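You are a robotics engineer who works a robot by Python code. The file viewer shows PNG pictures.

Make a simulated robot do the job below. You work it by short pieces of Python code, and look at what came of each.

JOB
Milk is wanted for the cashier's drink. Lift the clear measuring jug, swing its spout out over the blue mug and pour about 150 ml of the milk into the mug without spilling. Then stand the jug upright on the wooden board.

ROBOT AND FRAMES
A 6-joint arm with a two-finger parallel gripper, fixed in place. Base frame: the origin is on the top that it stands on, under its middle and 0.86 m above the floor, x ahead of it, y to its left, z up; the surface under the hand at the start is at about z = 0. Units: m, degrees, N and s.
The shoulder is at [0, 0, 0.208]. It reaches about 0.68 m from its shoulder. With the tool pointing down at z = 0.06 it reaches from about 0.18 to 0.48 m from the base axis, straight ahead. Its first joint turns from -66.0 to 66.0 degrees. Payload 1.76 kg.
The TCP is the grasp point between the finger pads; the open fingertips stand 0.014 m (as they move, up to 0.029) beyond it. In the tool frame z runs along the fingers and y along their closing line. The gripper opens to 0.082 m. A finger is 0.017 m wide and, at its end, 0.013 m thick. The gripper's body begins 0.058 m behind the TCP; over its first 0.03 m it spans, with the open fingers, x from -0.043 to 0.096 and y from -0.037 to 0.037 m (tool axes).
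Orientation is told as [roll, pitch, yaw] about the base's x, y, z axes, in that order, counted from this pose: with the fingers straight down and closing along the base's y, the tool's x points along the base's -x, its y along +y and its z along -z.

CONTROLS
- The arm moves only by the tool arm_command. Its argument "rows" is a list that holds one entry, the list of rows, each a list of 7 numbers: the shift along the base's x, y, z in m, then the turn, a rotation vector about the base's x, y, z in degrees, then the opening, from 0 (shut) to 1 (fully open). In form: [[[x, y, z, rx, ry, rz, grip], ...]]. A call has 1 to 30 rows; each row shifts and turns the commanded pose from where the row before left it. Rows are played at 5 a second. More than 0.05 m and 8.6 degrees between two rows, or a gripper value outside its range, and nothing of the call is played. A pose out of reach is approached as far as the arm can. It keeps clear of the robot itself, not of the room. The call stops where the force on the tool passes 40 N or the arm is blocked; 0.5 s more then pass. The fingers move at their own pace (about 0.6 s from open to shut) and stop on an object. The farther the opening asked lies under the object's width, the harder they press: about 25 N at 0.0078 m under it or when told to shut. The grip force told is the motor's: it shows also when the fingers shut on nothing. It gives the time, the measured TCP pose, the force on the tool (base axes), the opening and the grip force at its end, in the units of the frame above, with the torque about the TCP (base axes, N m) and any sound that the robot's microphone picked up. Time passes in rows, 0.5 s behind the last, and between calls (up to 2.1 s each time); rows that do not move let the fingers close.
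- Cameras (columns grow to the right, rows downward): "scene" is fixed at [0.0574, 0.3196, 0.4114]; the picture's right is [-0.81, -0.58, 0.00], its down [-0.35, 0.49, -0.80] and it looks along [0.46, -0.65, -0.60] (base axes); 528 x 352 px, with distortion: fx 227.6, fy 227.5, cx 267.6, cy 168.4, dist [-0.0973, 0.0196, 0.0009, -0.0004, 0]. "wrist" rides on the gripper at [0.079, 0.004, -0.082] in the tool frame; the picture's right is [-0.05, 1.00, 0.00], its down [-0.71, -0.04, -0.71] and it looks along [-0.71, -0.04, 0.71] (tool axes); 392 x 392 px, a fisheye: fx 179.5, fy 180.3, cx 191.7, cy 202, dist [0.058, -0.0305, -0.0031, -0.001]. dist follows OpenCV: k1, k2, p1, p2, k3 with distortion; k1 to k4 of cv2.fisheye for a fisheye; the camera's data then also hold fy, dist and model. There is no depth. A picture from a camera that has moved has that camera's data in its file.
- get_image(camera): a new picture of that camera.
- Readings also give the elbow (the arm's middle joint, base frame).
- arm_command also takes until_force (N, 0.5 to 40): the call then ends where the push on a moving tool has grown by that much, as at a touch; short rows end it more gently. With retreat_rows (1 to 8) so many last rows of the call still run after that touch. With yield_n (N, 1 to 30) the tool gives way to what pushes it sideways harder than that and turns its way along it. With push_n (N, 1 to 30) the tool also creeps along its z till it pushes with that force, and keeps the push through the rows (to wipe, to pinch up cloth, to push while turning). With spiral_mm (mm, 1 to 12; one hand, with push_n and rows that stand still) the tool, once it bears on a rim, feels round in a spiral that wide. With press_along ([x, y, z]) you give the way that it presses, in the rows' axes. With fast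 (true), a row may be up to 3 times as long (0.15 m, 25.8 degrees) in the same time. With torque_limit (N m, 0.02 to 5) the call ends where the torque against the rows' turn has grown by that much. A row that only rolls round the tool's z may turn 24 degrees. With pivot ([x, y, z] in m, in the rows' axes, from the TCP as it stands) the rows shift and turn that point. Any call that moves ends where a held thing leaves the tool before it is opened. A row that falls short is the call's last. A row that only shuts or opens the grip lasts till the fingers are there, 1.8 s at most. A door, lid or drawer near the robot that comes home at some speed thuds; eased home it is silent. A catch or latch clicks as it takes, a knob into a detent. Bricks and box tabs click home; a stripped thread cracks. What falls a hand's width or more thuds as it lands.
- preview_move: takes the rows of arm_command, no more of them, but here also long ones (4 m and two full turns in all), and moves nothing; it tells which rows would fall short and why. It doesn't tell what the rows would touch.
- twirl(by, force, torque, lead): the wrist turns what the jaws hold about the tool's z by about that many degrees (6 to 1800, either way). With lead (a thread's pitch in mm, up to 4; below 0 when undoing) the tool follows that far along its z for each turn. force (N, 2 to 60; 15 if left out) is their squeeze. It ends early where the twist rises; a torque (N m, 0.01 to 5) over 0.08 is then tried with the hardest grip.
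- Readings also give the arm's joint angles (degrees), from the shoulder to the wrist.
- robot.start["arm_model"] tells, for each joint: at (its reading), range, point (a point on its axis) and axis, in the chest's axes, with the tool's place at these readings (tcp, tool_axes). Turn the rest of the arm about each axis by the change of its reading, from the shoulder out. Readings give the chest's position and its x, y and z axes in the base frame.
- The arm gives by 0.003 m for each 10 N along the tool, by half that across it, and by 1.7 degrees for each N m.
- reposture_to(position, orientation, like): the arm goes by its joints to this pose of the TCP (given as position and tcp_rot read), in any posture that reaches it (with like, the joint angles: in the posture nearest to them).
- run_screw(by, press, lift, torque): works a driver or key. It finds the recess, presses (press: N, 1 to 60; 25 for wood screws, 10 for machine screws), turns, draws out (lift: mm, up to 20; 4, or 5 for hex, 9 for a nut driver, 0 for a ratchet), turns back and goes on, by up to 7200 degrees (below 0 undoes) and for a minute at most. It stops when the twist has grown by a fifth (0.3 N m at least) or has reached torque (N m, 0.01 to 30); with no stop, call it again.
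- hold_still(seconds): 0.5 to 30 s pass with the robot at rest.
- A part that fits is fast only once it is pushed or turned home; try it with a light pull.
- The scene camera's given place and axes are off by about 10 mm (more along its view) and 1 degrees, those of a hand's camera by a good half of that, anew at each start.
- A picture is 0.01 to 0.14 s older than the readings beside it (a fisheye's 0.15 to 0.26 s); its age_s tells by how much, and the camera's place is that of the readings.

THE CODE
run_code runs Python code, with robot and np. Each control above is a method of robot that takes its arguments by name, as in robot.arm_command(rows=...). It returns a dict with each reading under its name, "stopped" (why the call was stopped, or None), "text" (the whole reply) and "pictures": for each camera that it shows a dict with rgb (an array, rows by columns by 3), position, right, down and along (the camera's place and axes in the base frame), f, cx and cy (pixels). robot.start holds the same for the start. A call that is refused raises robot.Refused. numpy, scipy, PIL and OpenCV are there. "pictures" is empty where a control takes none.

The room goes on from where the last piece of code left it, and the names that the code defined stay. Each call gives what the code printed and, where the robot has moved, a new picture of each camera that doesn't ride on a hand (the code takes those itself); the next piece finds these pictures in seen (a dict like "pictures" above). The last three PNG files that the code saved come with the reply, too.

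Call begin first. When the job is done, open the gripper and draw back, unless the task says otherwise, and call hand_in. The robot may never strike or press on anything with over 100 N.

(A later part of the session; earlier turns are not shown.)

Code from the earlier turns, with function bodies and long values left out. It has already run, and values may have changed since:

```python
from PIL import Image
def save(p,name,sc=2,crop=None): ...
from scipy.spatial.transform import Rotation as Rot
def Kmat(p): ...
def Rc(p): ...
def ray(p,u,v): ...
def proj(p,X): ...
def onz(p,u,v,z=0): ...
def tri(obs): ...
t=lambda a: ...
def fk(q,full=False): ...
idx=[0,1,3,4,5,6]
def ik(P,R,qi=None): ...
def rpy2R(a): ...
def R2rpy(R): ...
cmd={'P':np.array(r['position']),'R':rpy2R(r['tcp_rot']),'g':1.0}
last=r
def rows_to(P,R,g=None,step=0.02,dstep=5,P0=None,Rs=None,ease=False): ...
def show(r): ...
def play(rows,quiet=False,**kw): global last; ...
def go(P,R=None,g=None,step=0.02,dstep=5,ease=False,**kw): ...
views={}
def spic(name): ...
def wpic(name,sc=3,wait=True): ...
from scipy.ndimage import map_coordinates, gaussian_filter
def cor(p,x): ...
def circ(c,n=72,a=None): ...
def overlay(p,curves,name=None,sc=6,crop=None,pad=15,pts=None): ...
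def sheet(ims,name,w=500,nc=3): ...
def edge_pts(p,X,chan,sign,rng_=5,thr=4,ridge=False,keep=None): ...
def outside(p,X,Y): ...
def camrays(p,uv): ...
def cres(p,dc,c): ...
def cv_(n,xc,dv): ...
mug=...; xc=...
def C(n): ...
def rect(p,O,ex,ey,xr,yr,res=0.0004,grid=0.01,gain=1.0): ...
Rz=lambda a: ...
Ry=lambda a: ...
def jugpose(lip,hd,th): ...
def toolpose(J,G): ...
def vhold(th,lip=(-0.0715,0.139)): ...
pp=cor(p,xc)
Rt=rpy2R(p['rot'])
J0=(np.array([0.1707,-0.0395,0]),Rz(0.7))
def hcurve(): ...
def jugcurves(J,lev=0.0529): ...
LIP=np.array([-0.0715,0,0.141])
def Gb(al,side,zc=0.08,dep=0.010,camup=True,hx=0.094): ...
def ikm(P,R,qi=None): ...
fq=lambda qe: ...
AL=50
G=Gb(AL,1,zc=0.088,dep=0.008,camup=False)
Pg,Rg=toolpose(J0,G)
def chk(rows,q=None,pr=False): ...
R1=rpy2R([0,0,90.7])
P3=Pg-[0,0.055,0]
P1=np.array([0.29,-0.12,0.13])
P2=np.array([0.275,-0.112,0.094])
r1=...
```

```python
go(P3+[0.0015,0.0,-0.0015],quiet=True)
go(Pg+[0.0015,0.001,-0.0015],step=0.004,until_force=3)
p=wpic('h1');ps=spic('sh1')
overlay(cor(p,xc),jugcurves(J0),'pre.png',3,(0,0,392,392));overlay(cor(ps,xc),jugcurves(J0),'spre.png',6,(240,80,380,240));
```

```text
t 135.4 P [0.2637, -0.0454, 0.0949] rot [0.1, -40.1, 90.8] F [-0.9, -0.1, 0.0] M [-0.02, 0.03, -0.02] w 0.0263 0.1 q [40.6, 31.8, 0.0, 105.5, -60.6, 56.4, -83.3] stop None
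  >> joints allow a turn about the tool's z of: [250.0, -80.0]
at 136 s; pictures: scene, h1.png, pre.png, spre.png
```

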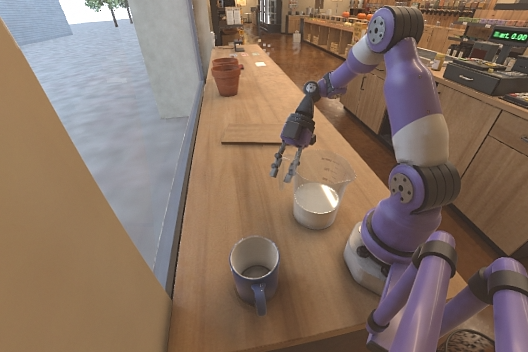

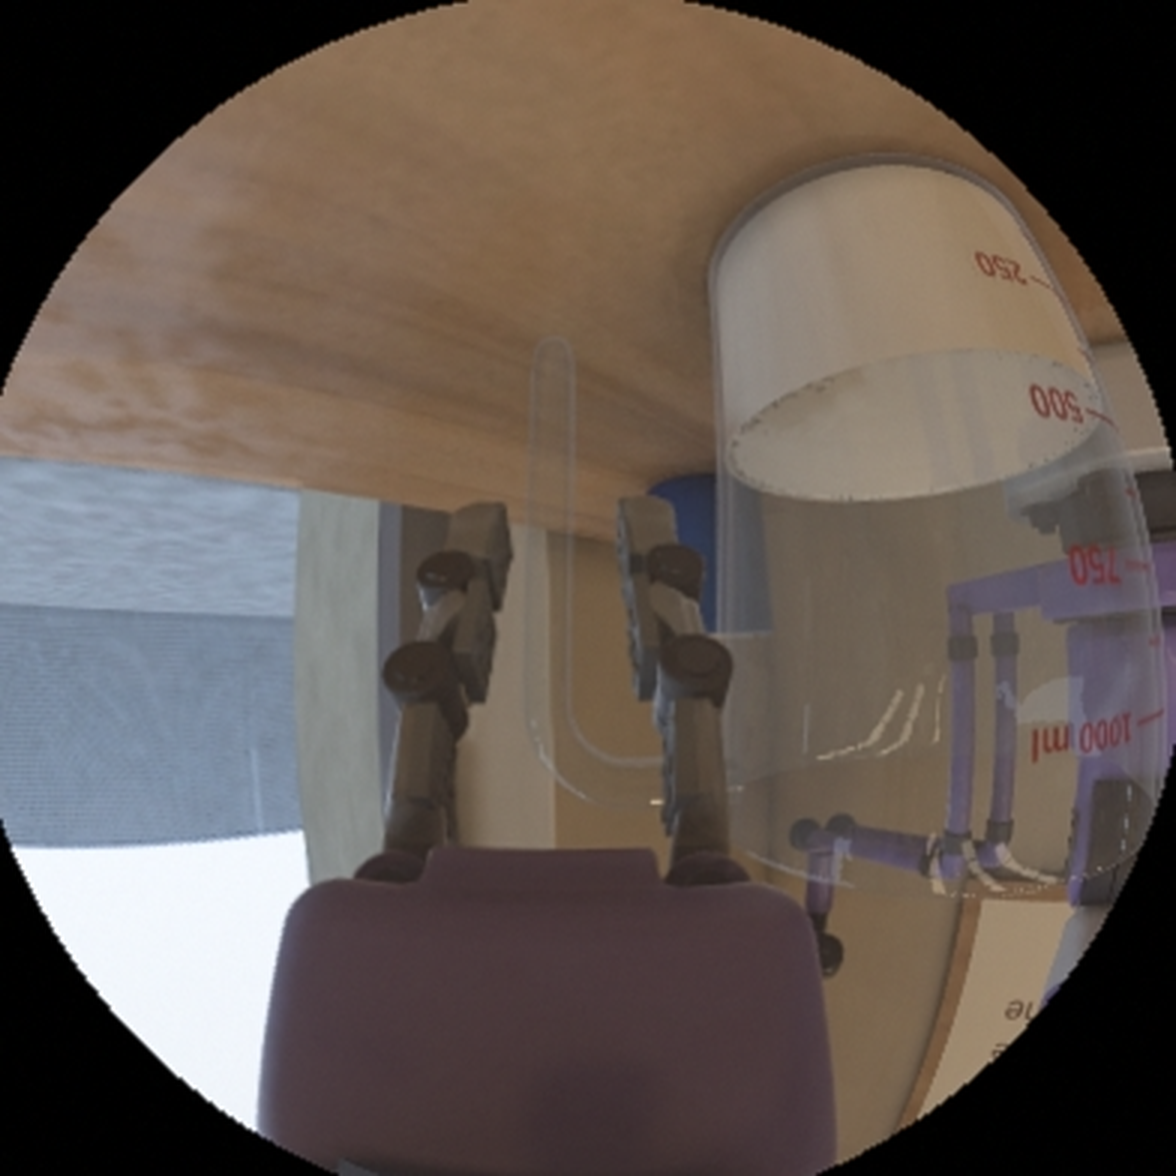

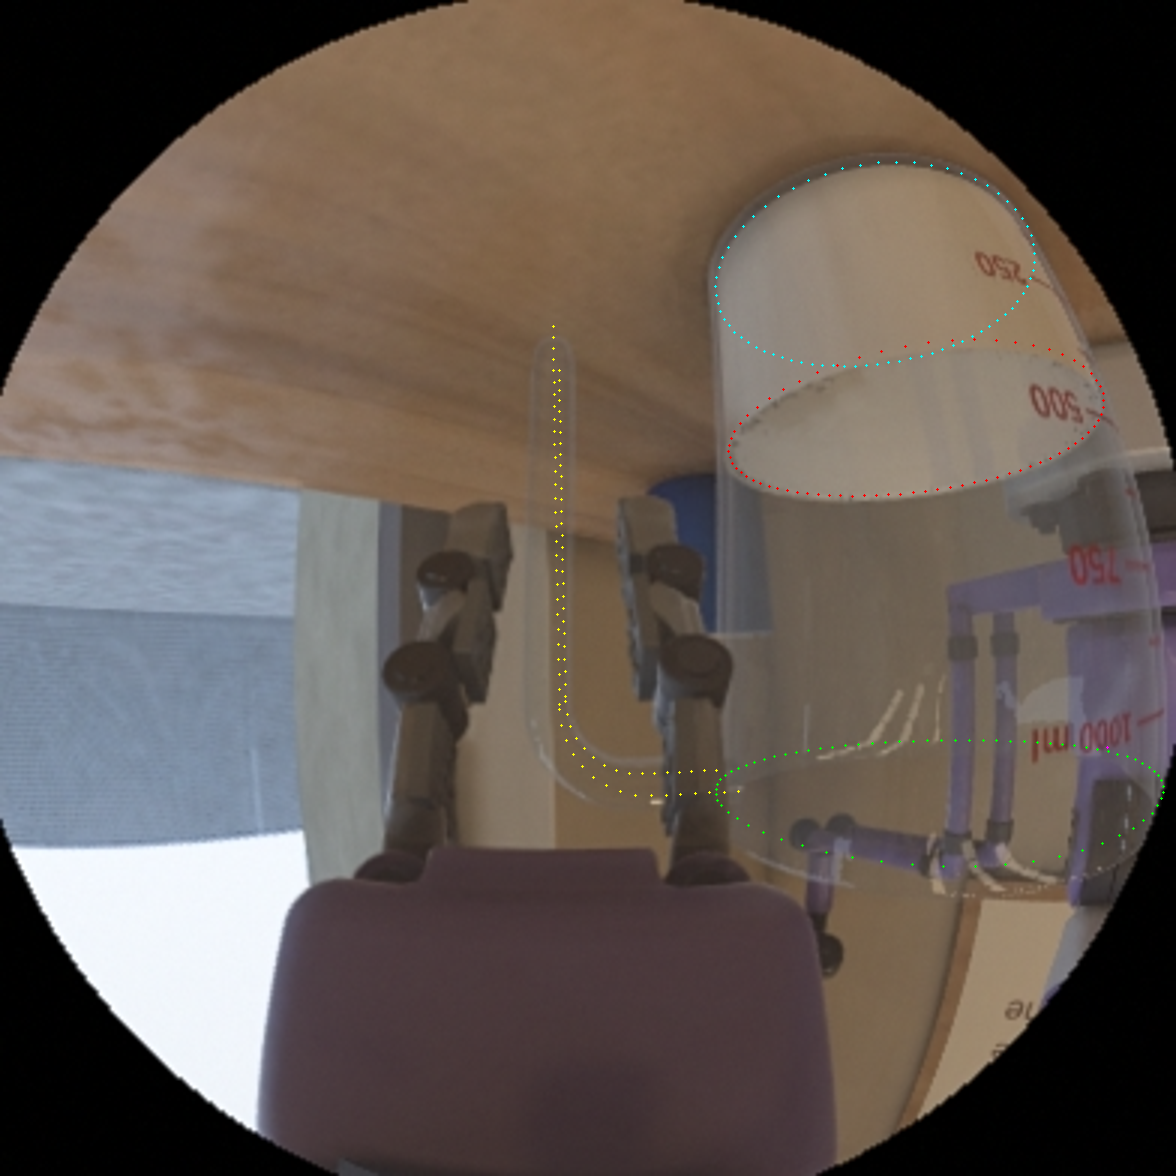

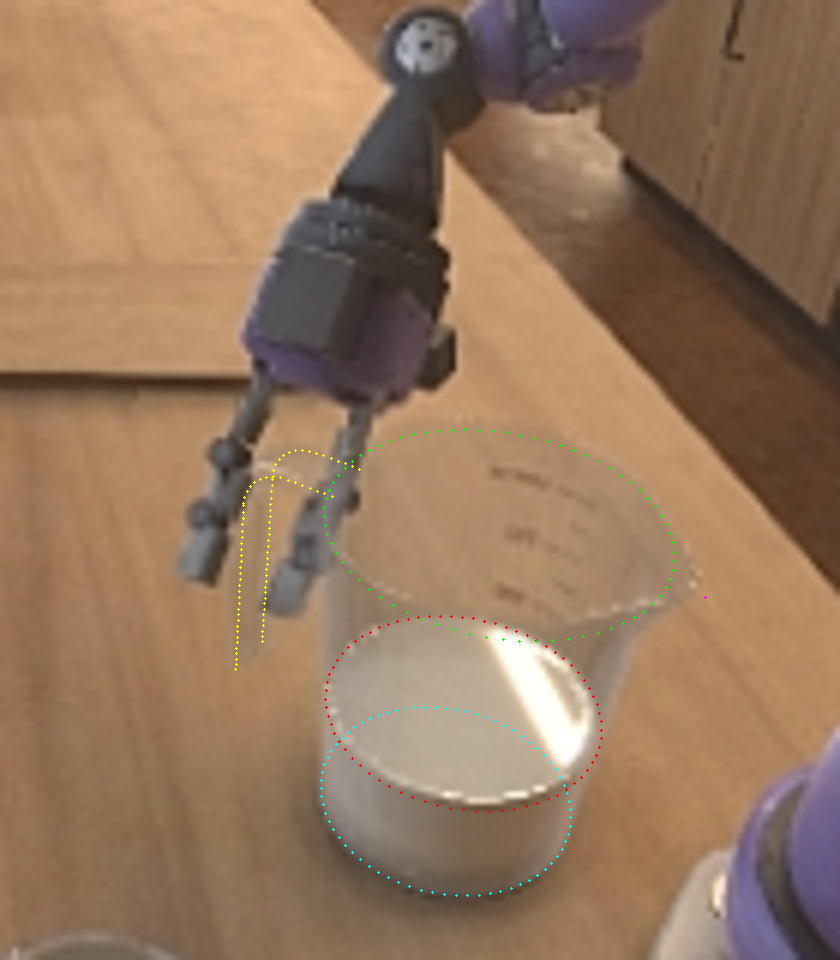

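```python
go(cmd['P']+[0.003,0.001,0],step=0.002)
r=robot.hold_still(seconds=10); base1=r['mean force']; print(base1)
play([[0,0,0,0,0,0,g_] for g_ in [0.25,0.2,0.15,0.11,0.07,0.03,0,0,0,0,0,0]])
p=wpic('h2',3);ps=spic('sh2')
Pq,Rq=p['tcp'],rpy2R(p['rot'])
go(cmd['P']+[0,0,0.015],step=0.002)
r=robot.hold_still(seconds=3);show(r)
p=wpic('h3',3);ps=spic('sh3')
overlay(cor(ps,xc),jugcurves((J0[0]+[0,0,0.015],J0[1])),'spre.png',6,(240,80,380,240));
```

```text
t 136.7 P [0.2681, -0.043, 0.096] rot [0.1, -40.1, 90.7] F [-0.8, 0.0, 0.3] M [-0.04, 0.03, 0.0] w 0.0263 0.0 q [40.3, 32.3, 0.0, 104.6, -61.2, 56.4, -82.3] stop None
  >> joints allow a turn about the tool's z of: [250.0, -90.0]
[0.05, -0.02, -0.03]
t 150.3 P [0.2677, -0.043, 0.0962] rot [0.4, -40.1, 90.6] F [0.83, -0.02, 0.91] M [0.08, 0.38, -0.02] w 0.01 24.7 q [40.3, 32.3, 0.0, 104.5, -61.3, 56.6, -82.0] stop None
  >> joints allow a turn about the tool's z of: [250.0, -90.0]
t 153.0 P [0.2672, -0.0424, 0.1093] rot [-1.5, -40.1, 91.9] F [0.7, 0.2, -6.3] M [0.01, -0.51, 0.02] w 0.0095 24.9 q [40.7, 29.8, 0.0, 104.8, -63.6, 56.7, -80.3] stop None
  >> joints allow a turn about the tool's z of: [250.0, -90.0]
t 156.0 P [0.2672, -0.0423, 0.1092] rot [-1.5, -40.1, 91.9] F [0.03, -0.26, -5.48] M [-0.01, -0.49, -0.04] w 0.0095 24.9 q [40.7, 29.8, 0.0, 104.9, -63.6, 56.7, -80.3] stop None
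at 157 s; pictures: scene, h2.png, h3.png, spre.png
```

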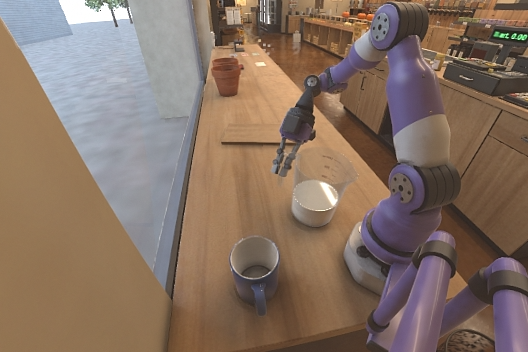

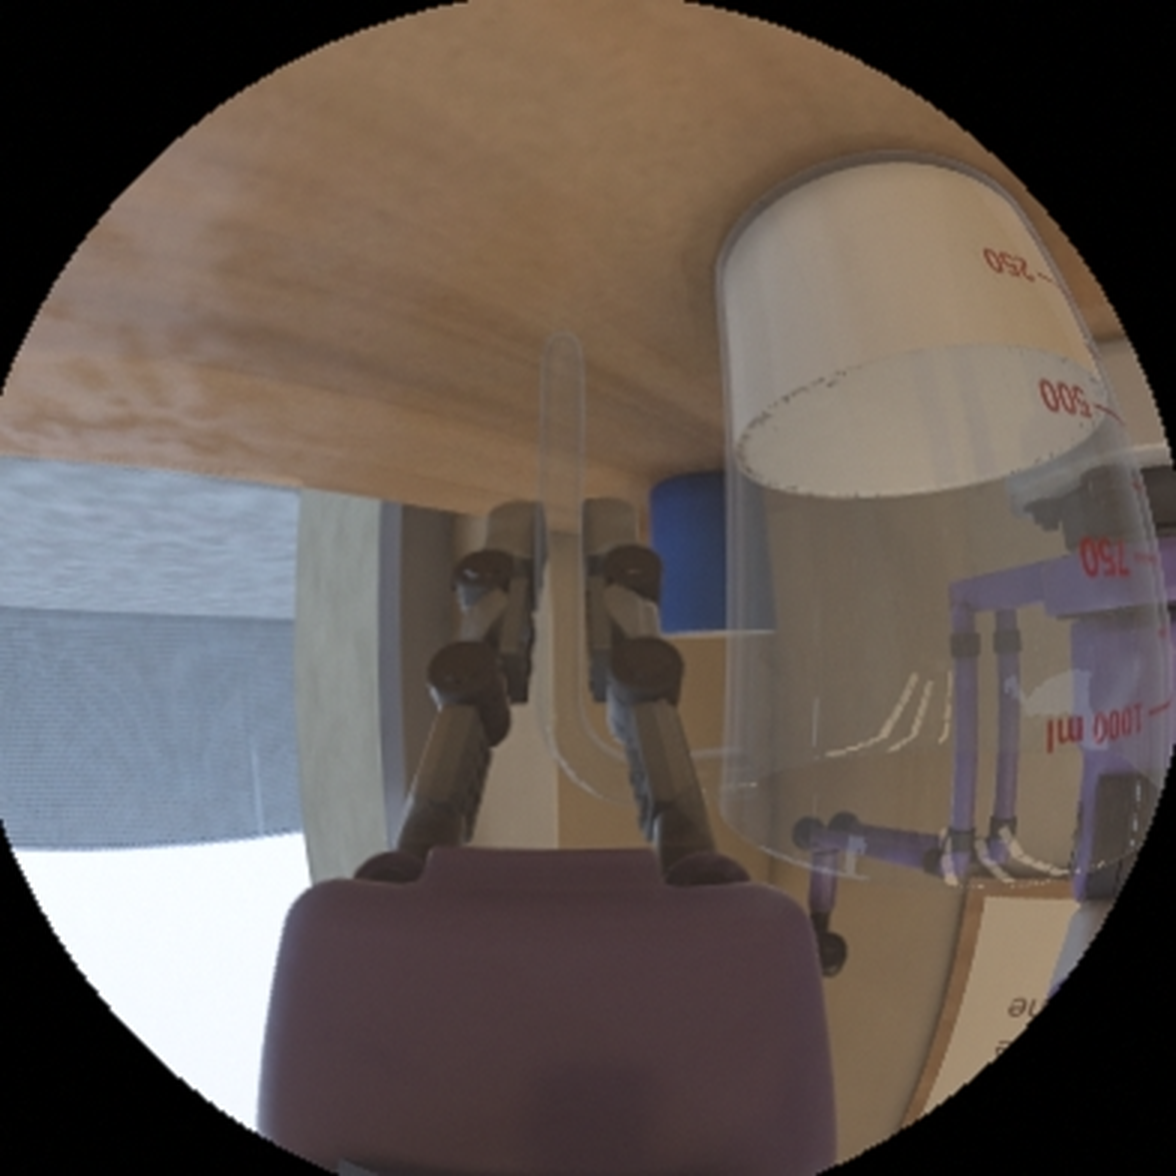

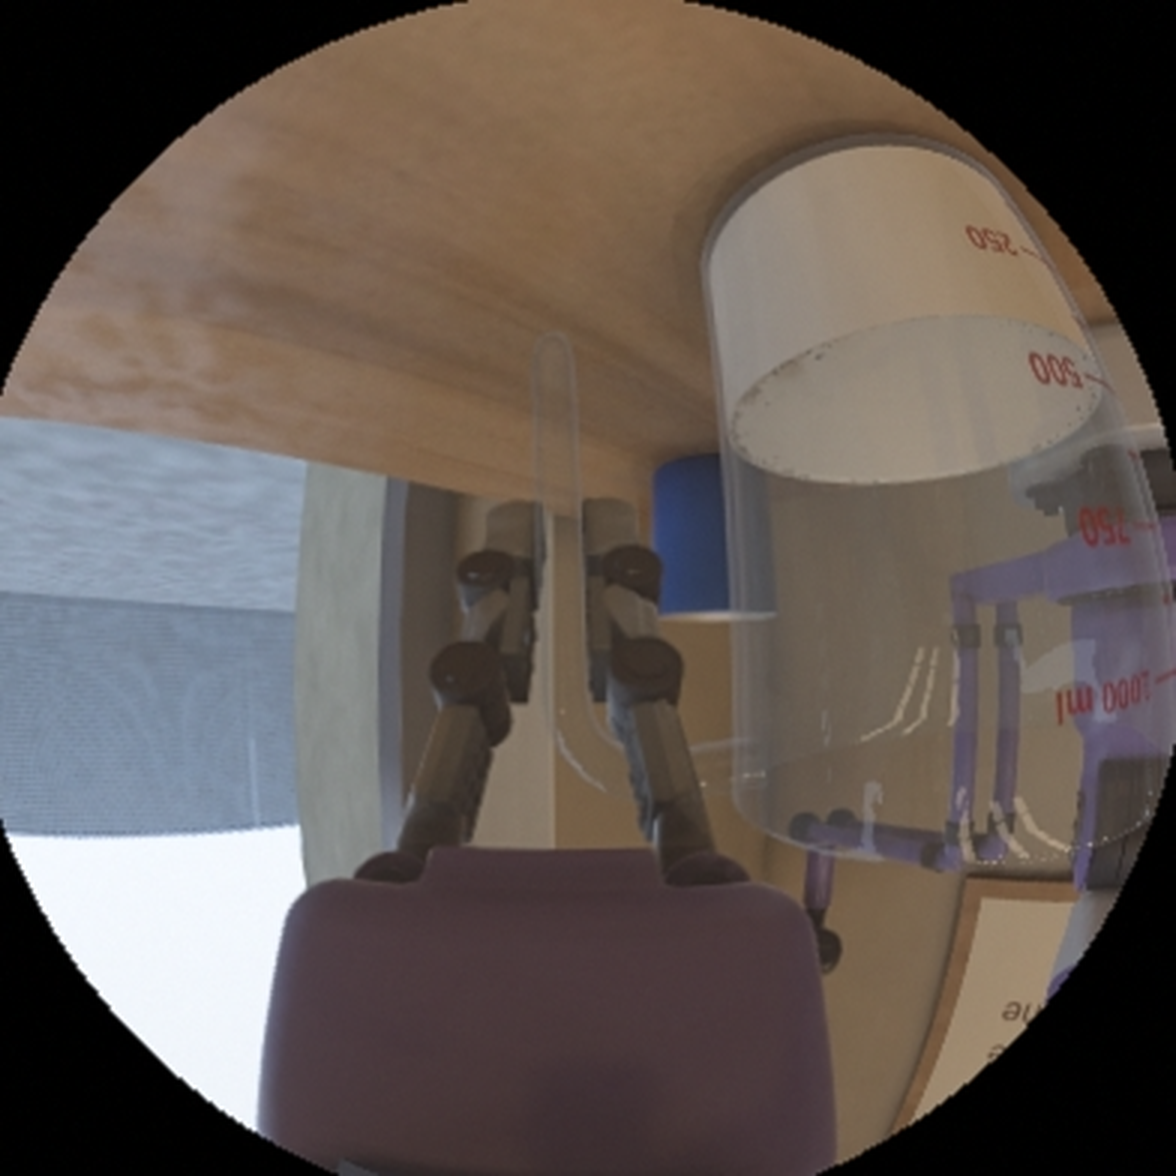

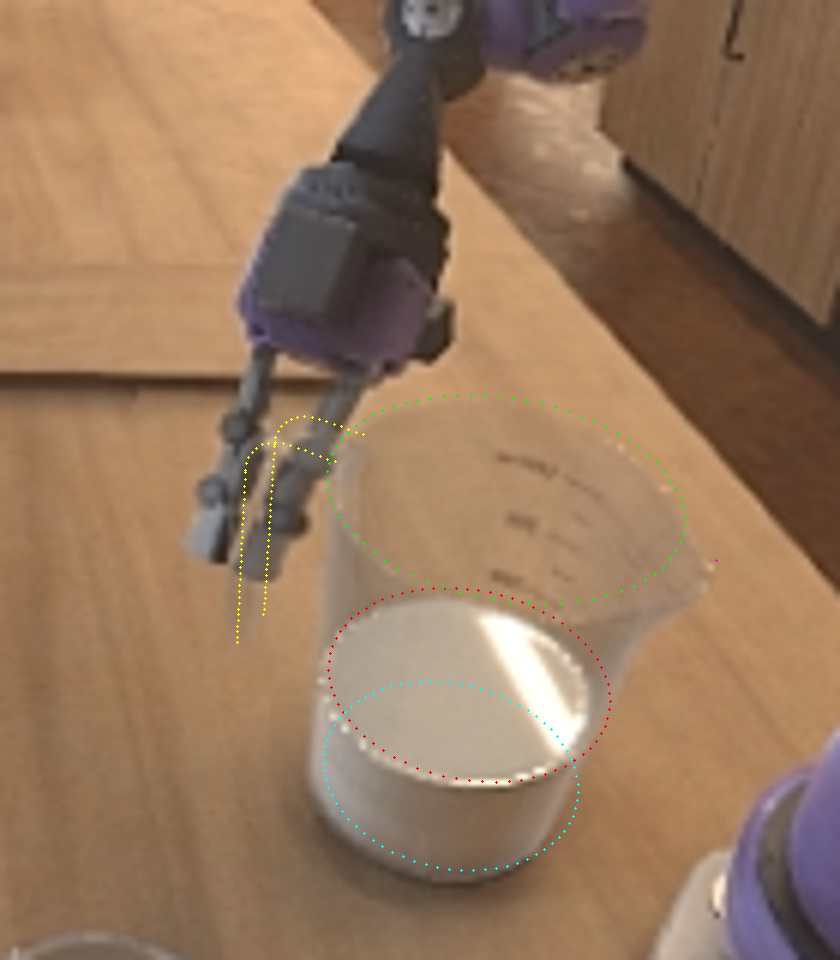

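```python
go(cmd['P']+[0,0,0.02],Ry(3)@cmd['R'],step=0.003)
p=wpic('h4',3)
r=robot.hold_still(seconds=25);show(r); Wfull=r['mean force']
p=wpic('h5',3);ps=spic('sh5')
a=views['h4']['rgb'].astype(int);b=views['h5']['rgb'].astype(int)
Image.fromarray(np.clip(128+3*(a-b),0,255).astype(np.uint8)).resize((784,784)).save('diff.png')
```

```text
t 158.4 P [0.2678, -0.0445, 0.1303] rot [3.0, -40.2, 89.0] F [-0.6, -0.7, -6.2] M [0.0, -0.53, 0.01] w 0.0095 24.7 q [40.4, 30.8, 0.0, 98.1, -74.3, 61.1, -65.9] stop None
  >> joints allow a turn about the tool's z of: [230.0, -100.0]
t 184.0 P [0.2683, -0.0426, 0.1315] rot [3.2, -40.0, 88.7] F [0.01, -0.06, -5.59] M [0.01, -0.53, -0.02] w 0.0095 24.8 q [40.2, 30.7, 0.0, 98.0, -74.3, 61.2, -65.5] stop None
at 185 s; pictures: scene, h4.png, h5.png, diff.png
```

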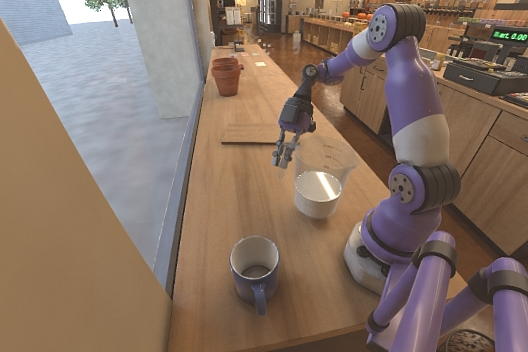

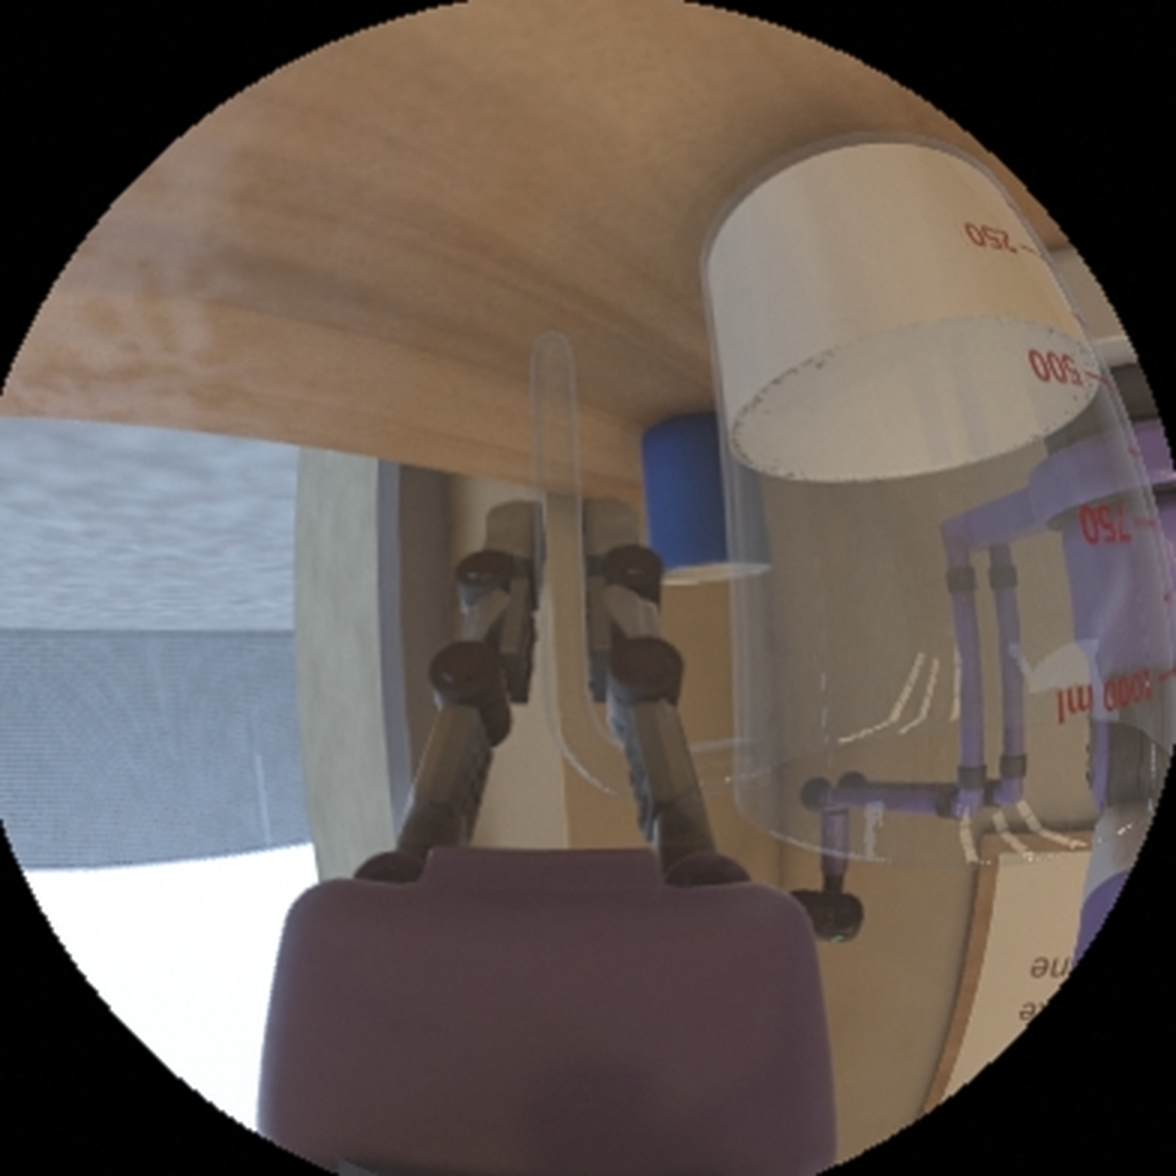

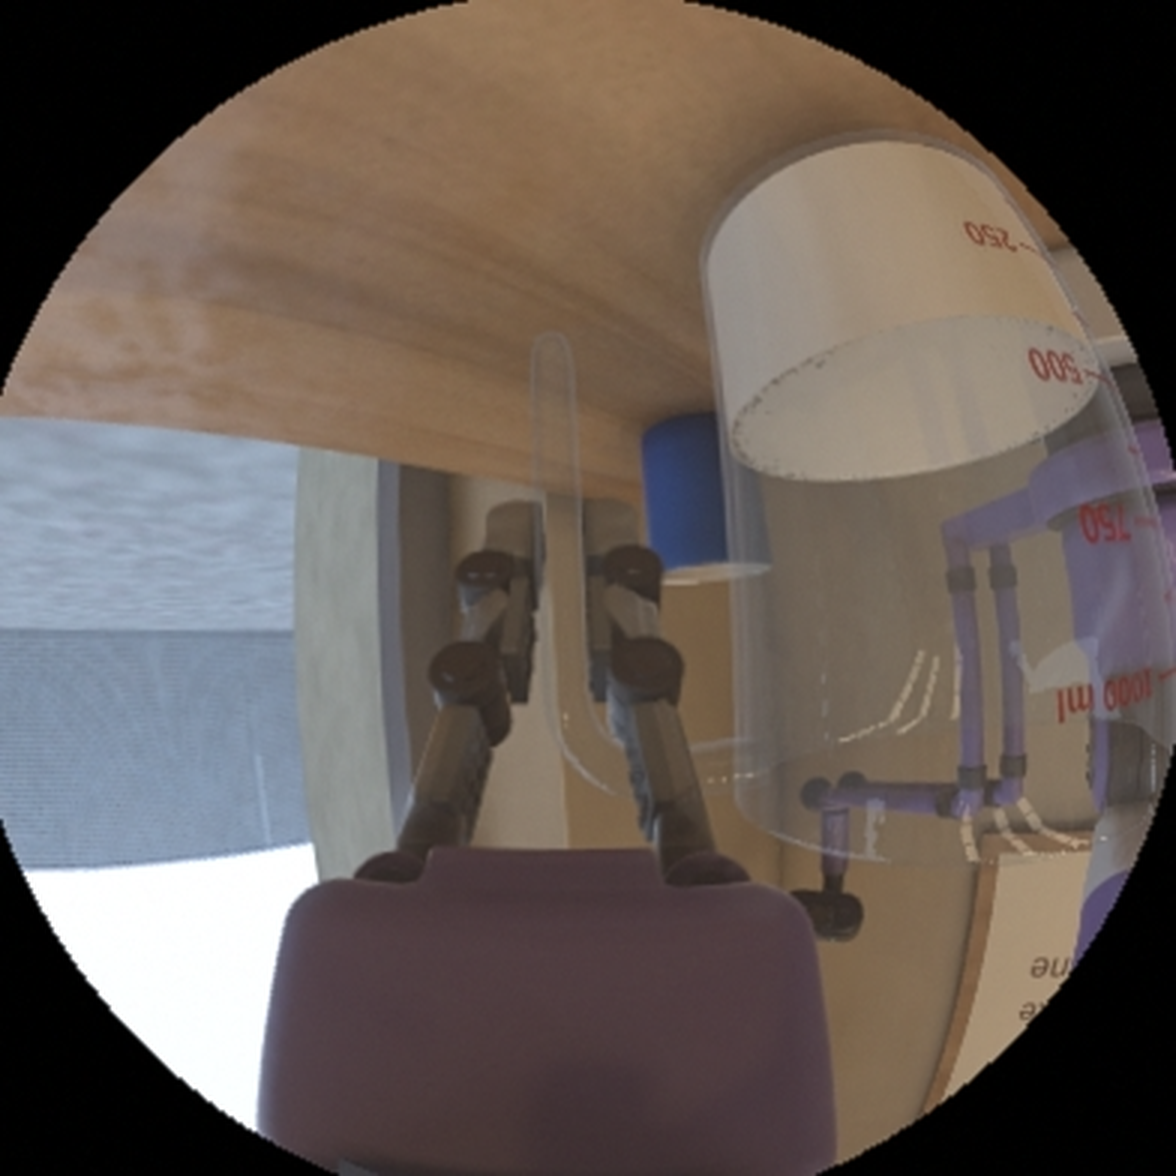

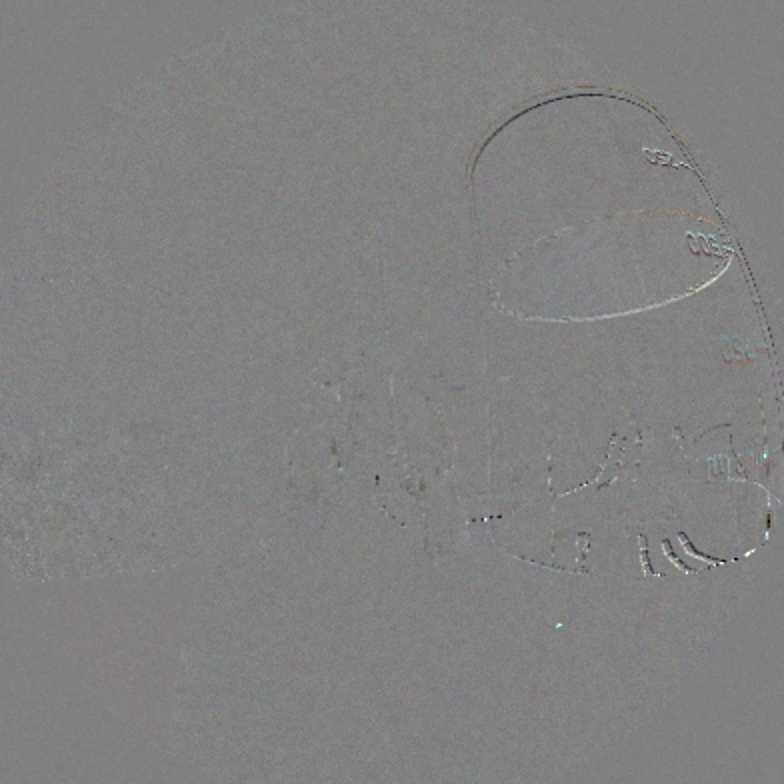

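```python
def red(rgb):
    f=rgb.astype(float); return (f[...,0]-f[...,1])/(f.sum(2)/3+20)
def rin_(z): return 0.0496+(z-0.003)*0.047
def oncone(p,J,u,v,off=0.002):
    o=J[1].T@(p['position']-J[0]); d=J[1].T@ray(p,u,v)
    a0=rin_(o[2])+off; k=0.047*d[2]
    A=d[0]**2+d[1]**2-k*k;B=2*(o[0]*d[0]+o[1]*d[1]-a0*k);Cc=o[0]**2+o[1]**2-a0*a0
    D=B*B-4*A*Cc
    return None if D<0 else o+d*(-B-np.sqrt(D))/(2*A)
def tf(J,X): return np.atleast_2d(X)@J[1].T+J[0]
def pert(J,x,c=np.array([0.09,0,0.09])):
    Rr=Rot.from_rotvec(x[3:]).as_matrix(); return J[0]+J[1]@(x[:3]+c-Rr@c),J[1]@Rr
# text points from h0 (whole jug in view, standing)
p0=cor(views['h0'],xc); rr=red(p0['rgb']); TX=[];TW=[]
for (u0,v0,u1,v1) in [(845,362,903,398),(868,465,925,500),(883,574,940,612),(850,685,950,722)]:
    sub=rr[v0//3:v1//3+1,u0//3:u1//3+1]; bg=np.percentile(sub,30); 
    for v,u in zip(*np.where(sub>bg+0.4*(sub.max()-bg))):
        X=oncone(p0,J0,u+u0//3,v+v0//3); TX.append(X)
TX=np.array(TX); print(len(TX))
for nm,uv in {'125':(914,341),'250':(919,386),'375':(942,437),'500':(946,485),'750':(962,591),'1000':(972,694),'level':(930,445)}.items(): print(nm,oncone(p0,J0,t(uv[0]),t(uv[1])))
HC=np.array([[0.0955,0,z] for z in np.arange(0.04,0.065,0.003)])
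def fitjug(p,J,iters=(5,3,2),keepb=None):
    rr=red(p['rgb'])
    for rg in iters:
        rs=gaussian_filter(rr,rg/2.5)-gaussian_filter(rr,rg/2.5+3)
        B=circ([0,0,0.003,0.0499]); kp=outside(p,tf(J,B),tf(J,circ([0,0,0.05,0.0518])))
        if keepb is not None: kp&=keepb(B)
        e=edge_pts(p,tf(J,B),lambda a:a.mean(2),-1,rg,5,keep=kp)
        D=np.array([ray(p,*u) for u in e])
        def f(x):
            Jn=pert(J,x); uv=proj(p,tf(Jn,TX)); v=map_coordinates(rs,[uv[:,1],uv[:,0]],order=3,mode='nearest')
            q=dict(p);q['position']=Jn[1].T@(p['position']-Jn[0]);Rr=Jn[1].T@Rc(p);q['right'],q['down'],q['along']=Rr.T
            c=cres(q,D@Rc(p),[0,0,0.003,0.0499])
            h=Rt_.T@(tf(Jn,[0.0955,0,0.088])[0]-Pt_)
            return -v.sum()/rs.max()*3+np.log1p((c/0.5)**2).sum()+(((h-hG)/[0.002,0.0007,0.002])**2).sum()
        from scipy.optimize import minimize
        Pt_,Rt_=p['tcp'],rpy2R(p['rot'])
        sc_=np.r_[[1e-3]*3,[1e-2]*3]
        o=minimize(lambda y:f(y*sc_),np.zeros(6),method='BFGS',options={'eps':1e-3,'maxiter':40}); J=pert(J,o.x*sc_)
    return J
def relG(J,p): return J[1].T@(p['tcp']-J[0]),J[1].T@rpy2R(p['rot'])
def Jfrom(P,R,G): RJ=R@G[1].T; return P-RJ@G[0],RJ
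def jinfo(J):
    hd=np.degrees(np.arctan2(-J[1][0,1],J[1][1,1])); up=Rz(-hd)@J[1][:,2]
    return 'base %s hd %.1f tilt %.1f roll %.1f lip %s'%(J[0],hd,np.degrees(np.arctan2(-up[0],up[2])),np.degrees(np.arcsin(up[1])),tf(J,LIP)[0])
LIP=np.array([-0.071,0,0.143])
def jugcurves(J):
    return [tf(J,c) for c in [TX,circ([0,0,0.143,0.0595]),circ([0,0,0.003,0.0499]),hcurve()+[0.0015,0,0],LIP[None]]]
G2=relG(J0,views['h2']); hG=G2[1].T@(np.array([0.0955,0,0.088])-G2[0]); print(hG)
p=cor(views['h2'],xc); Jh2=fitjug(p,J0); print(jinfo(Jh2))
p=cor(views['h5'],xc); J=Jfrom(p['tcp'],rpy2R(p['rot']),G2); J=pert(J,np.r_[0,0,0,0,-0.06,0]); J=fitjug(p,J); print(jinfo(J))
G=relG(J,p); print(G[0],np.degrees(Rot.from_matrix(G[1]@G2[1].T).as_rotvec()))
overlay(p,jugcurves(J),'pre.png',3,(0,0,392,392));overlay(cor(views['sh5'],xc),jugcurves(J),'spre.png',7,(260,120,380,240));
```

```text
367
125 [-0.0136 -0.0506  0.0188]
250 [-0.0099 -0.0522  0.0351]
375 [-0.0145 -0.0518  0.05  ]
500 [-0.0117 -0.0532  0.0644]
750 [-0.0117 -0.0546  0.0927]
1000 [-0.0127 -0.0556  0.119 ]
level [-0.0085 -0.0533  0.0534]
[0.0017 0.0014 0.0093]
base [ 0.1718 -0.0381  0.0019] hd -0.6 tilt 0.0 roll -0.6 lip [ 0.1007 -0.0389  0.1449]
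base [ 0.1727 -0.0408  0.0357] hd 1.2 tilt 0.9 roll -0.4 lip [ 0.0995 -0.0432  0.1775]
[ 0.0971 -0.0032  0.0943] [-0.4353  3.1342 -0.4251]
at 185 s; pictures: pre.png, spre.png
```

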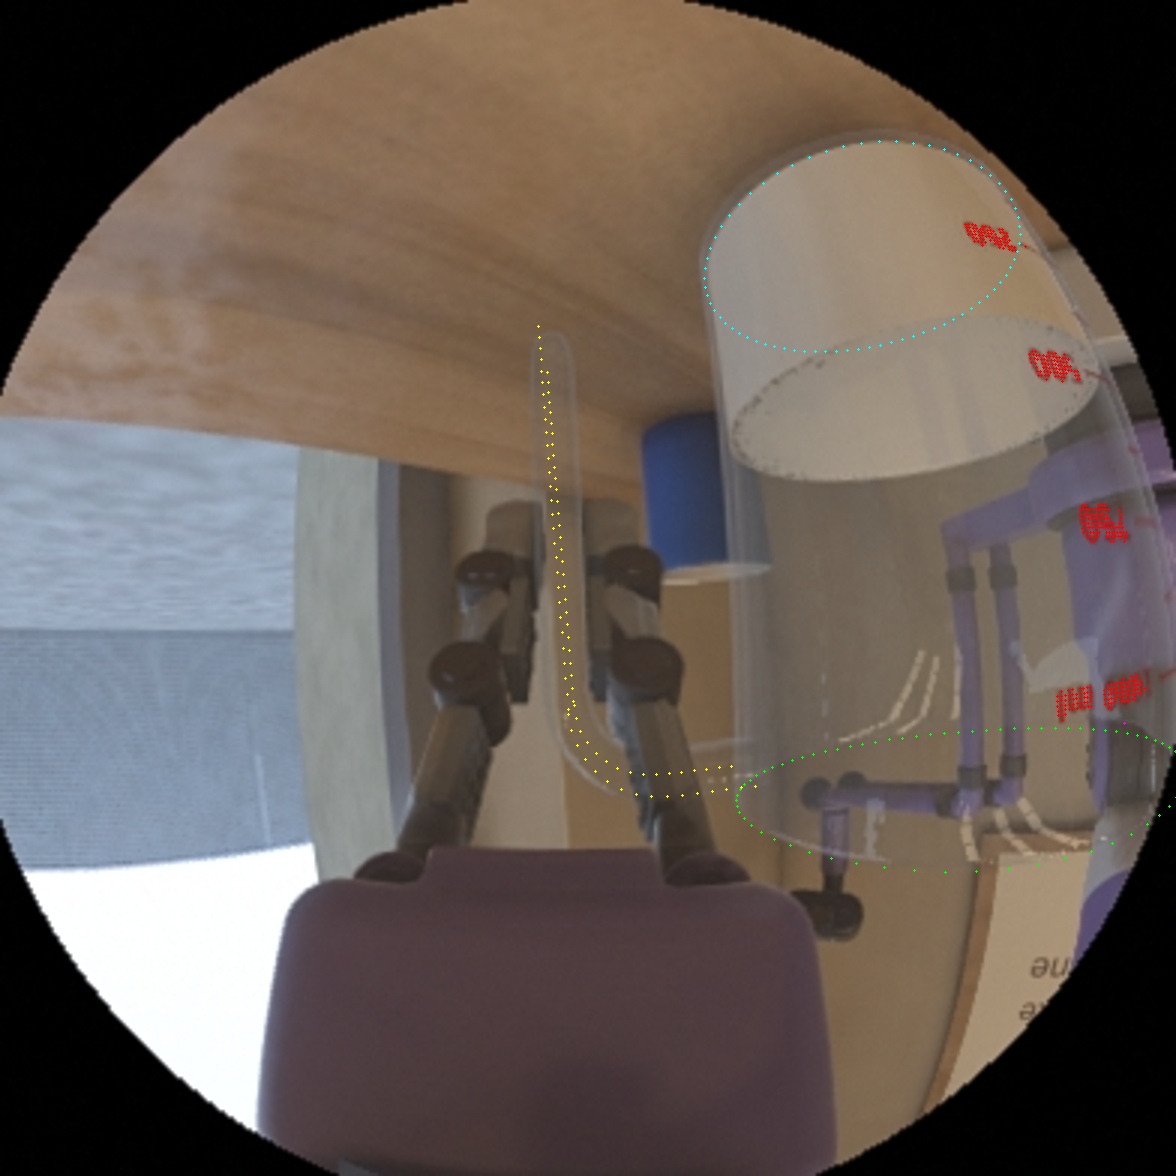

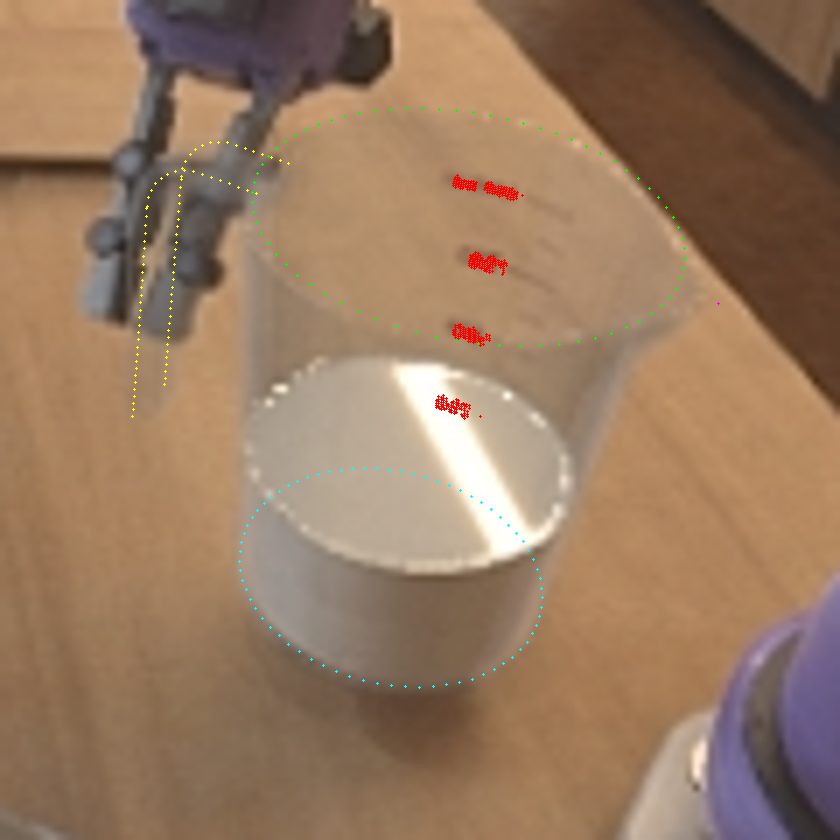

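```python
LIP=np.array([-0.070,0,0.143])
aa=np.linspace(0,2*np.pi,72,endpoint=False)
def rout(z,a): 
    an=np.abs(np.arctan2(np.sin(a),-np.cos(a)))
    return rin_(z)+0.003+0.013*np.clip((z-0.105)/0.038,0,1)**1.2*np.clip(1-an/0.7,0,1)
JS=np.vstack([np.c_[rout(z,aa)*np.cos(aa),rout(z,aa)*np.sin(aa),z+0*aa] for z in np.linspace(0,0.143,40)]+[hcurve()+[0.006,0,0]])
bx=lambda xr,yr,zr:np.array([[a,b,c] for a in np.linspace(*xr,4) for b in np.linspace(*yr,4) for c in np.linspace(*zr,4)])
TS=np.vstack([bx((-.01,.01),(-.028,.028),(-.058,.029)),bx((-.043,.04),(-.04,.04),(-.14,-.058)),bx((.055,.11),(-.02,.025),(-.115,-.06))])
def clear(J,G):
    P,R=toolpose(J,G); X=np.vstack([tf(J,JS),TS@R.T+P])
    dr=np.hypot(X[:,0]-mug[0],X[:,1]-mug[1])-0.040; dz=X[:,2]-0.096
    dm=np.hypot(np.maximum(dr,0),np.maximum(dz,0)).min()
    return np.array([dm,X[:,2].min(),(0.575-(X[:,0]+X[:,1]).max())/1.414,np.hypot(X[:,0],X[:,1]).min()-0.085])
def jstate(J):
    hd=np.degrees(np.arctan2(-J[1][0,1],J[1][1,1])); up=Rz(-hd)@J[1][:,2]
    return np.r_[tf(J,LIP)[0],hd,np.degrees(np.arctan2(-up[0],up[2]))]
def sp(v): return jugpose(v[:3],v[3],v[4])
def path(way,ns,ease=True):
    out=[]
    for a,b,n in zip(way[:-1],way[1:],ns):
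        u=np.arange(1,n+1)/n; u=(1-np.cos(np.pi*u))/2 if ease else u
        out+=[np.array(a)+(np.array(b)-np.array(a))*k for k in u]
    return out
def torows(states,G,off=(np.zeros(3),np.eye(3))):
    P=cmd['P'].copy();R=cmd['R'].copy();rows=[];cl=[]
    for v in states:
        Jv=sp(v); cl.append(clear(Jv,G)); Pn,Rn=toolpose(Jv,G); Pn=Pn+off[0];Rn=off[1]@Rn
        rows.append([*map(float,Pn-P),*map(float,np.degrees(Rot.from_matrix(Rn@R.T).as_rotvec())),0.0]);P,R=Pn,Rn
    print('clear mug/table/window/base',np.min(cl,0))
    return rows
def getoff(p): return cmd['P']-p['tcp'],cmd['R']@rpy2R(p['rot']).T
HD=-8
def pourstate(th,back,z): return np.r_[np.array([mug[0],mug[1],z])+Rz(HD)@[back,0,0],HD,th]
for th in [42,48,52,56,60]:
    print(th,[(b,z,round(clear(sp(pourstate(th,b,z)),G)[0],4)) for b in (0.006,0.012,0.018) for z in (0.115,0.122,0.13)],clear(sp(pourstate(th,0.012,0.122)),G))
off=getoff(views['h5']);print(off[0],np.degrees(Rot.from_matrix(off[1]).as_rotvec()))
v0=jstate(J); wA=np.array([0.20,0.05,0.19,HD,8]); wB=pourstate(30,0.025,0.185); wC=pourstate(42,0.012,0.15)
for a,b,n in [(v0,wA,30),(wA,wB,30),(wB,wC,20)]:
    print(np.min([clear(sp(v),G) for v in path([a,b],[n])],0))
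rows=torows(path([v0,wA,wB,wC,pourstate(50,0.012,0.124),pourstate(61,0.012,0.122)],[30,30,20,10,10]),G,off); chk(rows)
```

```text
42 [(0.006, 0.115, np.float64(0.0)), (0.006, 0.122, np.float64(0.0051)), (0.006, 0.13, np.float64(0.0105)), (0.012, 0.115, np.float64(0.0031)), (0.012, 0.122, np.float64(0.009)), (0.012, 0.13, np.float64(0.0148)), (0.018, 0.115, np.float64(0.0059)), (0.018, 0.122, np.float64(0.012)), (0.018, 0.13, np.float64(0.019))] [0.009  0.0275 0.0091 0.1607]
48 [(0.006, 0.115, np.float64(0.0039)), (0.006, 0.122, np.float64(0.0096)), (0.006, 0.13, np.float64(0.0156)), (0.012, 0.115, np.float64(0.0066)), (0.012, 0.122, np.float64(0.0129)), (0.012, 0.13, np.float64(0.0194)), (0.018, 0.115, np.float64(0.0087)), (0.018, 0.122, np.float64(0.0152)), (0.018, 0.13, np.float64(0.0226))] [0.0129 0.0393 0.007  0.1511]
52 [(0.006, 0.115, np.float64(0.0066)), (0.006, 0.122, np.float64(0.0125)), (0.006, 0.13, np.float64(0.0189)), (0.012, 0.115, np.float64(0.0089)), (0.012, 0.122, np.float64(0.0153)), (0.012, 0.13, np.float64(0.0224)), (0.018, 0.115, np.float64(0.0106)), (0.018, 0.122, np.float64(0.0174)), (0.018, 0.13, np.float64(0.0249))] [0.0153 0.0478 0.0061 0.1423]
56 [(0.006, 0.115, np.float64(0.0093)), (0.006, 0.122, np.float64(0.0154)), (0.006, 0.13, np.float64(0.0222)), (0.012, 0.115, np.float64(0.011)), (0.012, 0.122, np.float64(0.0178)), (0.012, 0.13, np.float64(0.0253)), (0.018, 0.115, np.float64(0.0125)), (0.018, 0.122, np.float64(0.0193)), (0.018, 0.13, np.float64(0.0271))] [0.0178 0.0566 0.0057 0.1335]
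60 [(0.006, 0.115, np.float64(0.012)), (0.006, 0.122, np.float64(0.0184)), (0.006, 0.13, np.float64(0.0255)), (0.012, 0.115, np.float64(0.0132)), (0.012, 0.122, np.float64(0.0201)), (0.012, 0.13, np.float64(0.0279)), (0.018, 0.115, np.float64(0.0143)), (0.018, 0.122, np.float64(0.0212)), (0.018, 0.13, np.float64(0.029))] [0.0201 0.0657 0.0057 0.1248]
[ 0.001   0.0011 -0.0039] [-0.0143  0.5488 -0.0569]
[0.0767 0.0349 0.0903 0.0219]
[ 0.0444  0.0509 -0.0012  0.1187]
[ 0.0289  0.0555 -0.0011  0.1607]
clear mug/table/window/base [ 0.016   0.0349 -0.0012  0.0219]
n 100 err 0.0 min [-10. -16.  83. -73.  -6. -82.] max [ 39.  33. 139. -24.  61. -48.] maxstep [1.3 1.5 1.4 1.4 1.7 1.1]
at 185 s; pictures: none, as the robot has not moved
```

```python
HD=-13
wA=np.array([0.20,0.05,0.19,HD,8]); wB=pourstate(30,0.025,0.185); wC=pourstate(42,0.012,0.145)
rows=torows(path([v0,wA,wB],[30,30]),G,off); chk(rows)
play(rows)
def look(name,crop=(190,130,370,330),show_w=True):
    global J,G,off,v0
    robot.hold_still(seconds=1.0)
    p=cor(wpic(name,1),xc); ps=cor(spic('s'+name),xc)
    J=fitjug(p,Jfrom(p['tcp'],rpy2R(p['rot']),G),iters=(4,2)); print(jinfo(J))
    G=relG(J,p); print('G',G[0],np.degrees(Rot.from_matrix(G[1]@G2[1].T).as_rotvec()))
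    off=getoff(p); v0=jstate(J)
    overlay(p,jugcurves(J)+[circ(mug)],'w.png',2,(0,0,392,392))
    overlay(ps,jugcurves(J)[1:]+[circ(mug)],'s.png',5,crop)
    save(ps,'s0.png',5,crop)
look('k1')
```

```text
clear mug/table/window/base [0.0457 0.0349 0.0139 0.0219]
n 60 err 0.0 min [  1.   6.  88. -73.  26. -66.] max [ 39.  31. 109. -38.  61. -49.] maxstep [1.3 1.3 1.2 1.4 1.1 0.9]
t 198.1 P [0.3679, 0.1306, 0.2253] rot [-32.7, -34.9, 97.0] F [0.3, 1.1, -6.3] M [-0.11, -0.38, -0.03] w 0.0095 25.1 q [1.6, 5.4, 0.0, 109.0, -38.3, 25.9, -58.3] stop None
  >> joints allow a turn about the tool's z of: [230.0, -110.0]
base [0.3326 0.1406 0.0948] hd -12.5 tilt 30.1 roll 0.8 lip [0.2039 0.1705 0.1835]
G [ 0.0969 -0.004   0.0946] [ 0.0067  3.4606 -1.0439]
at 200 s; pictures: scene, w.png, s.png, s0.png
```

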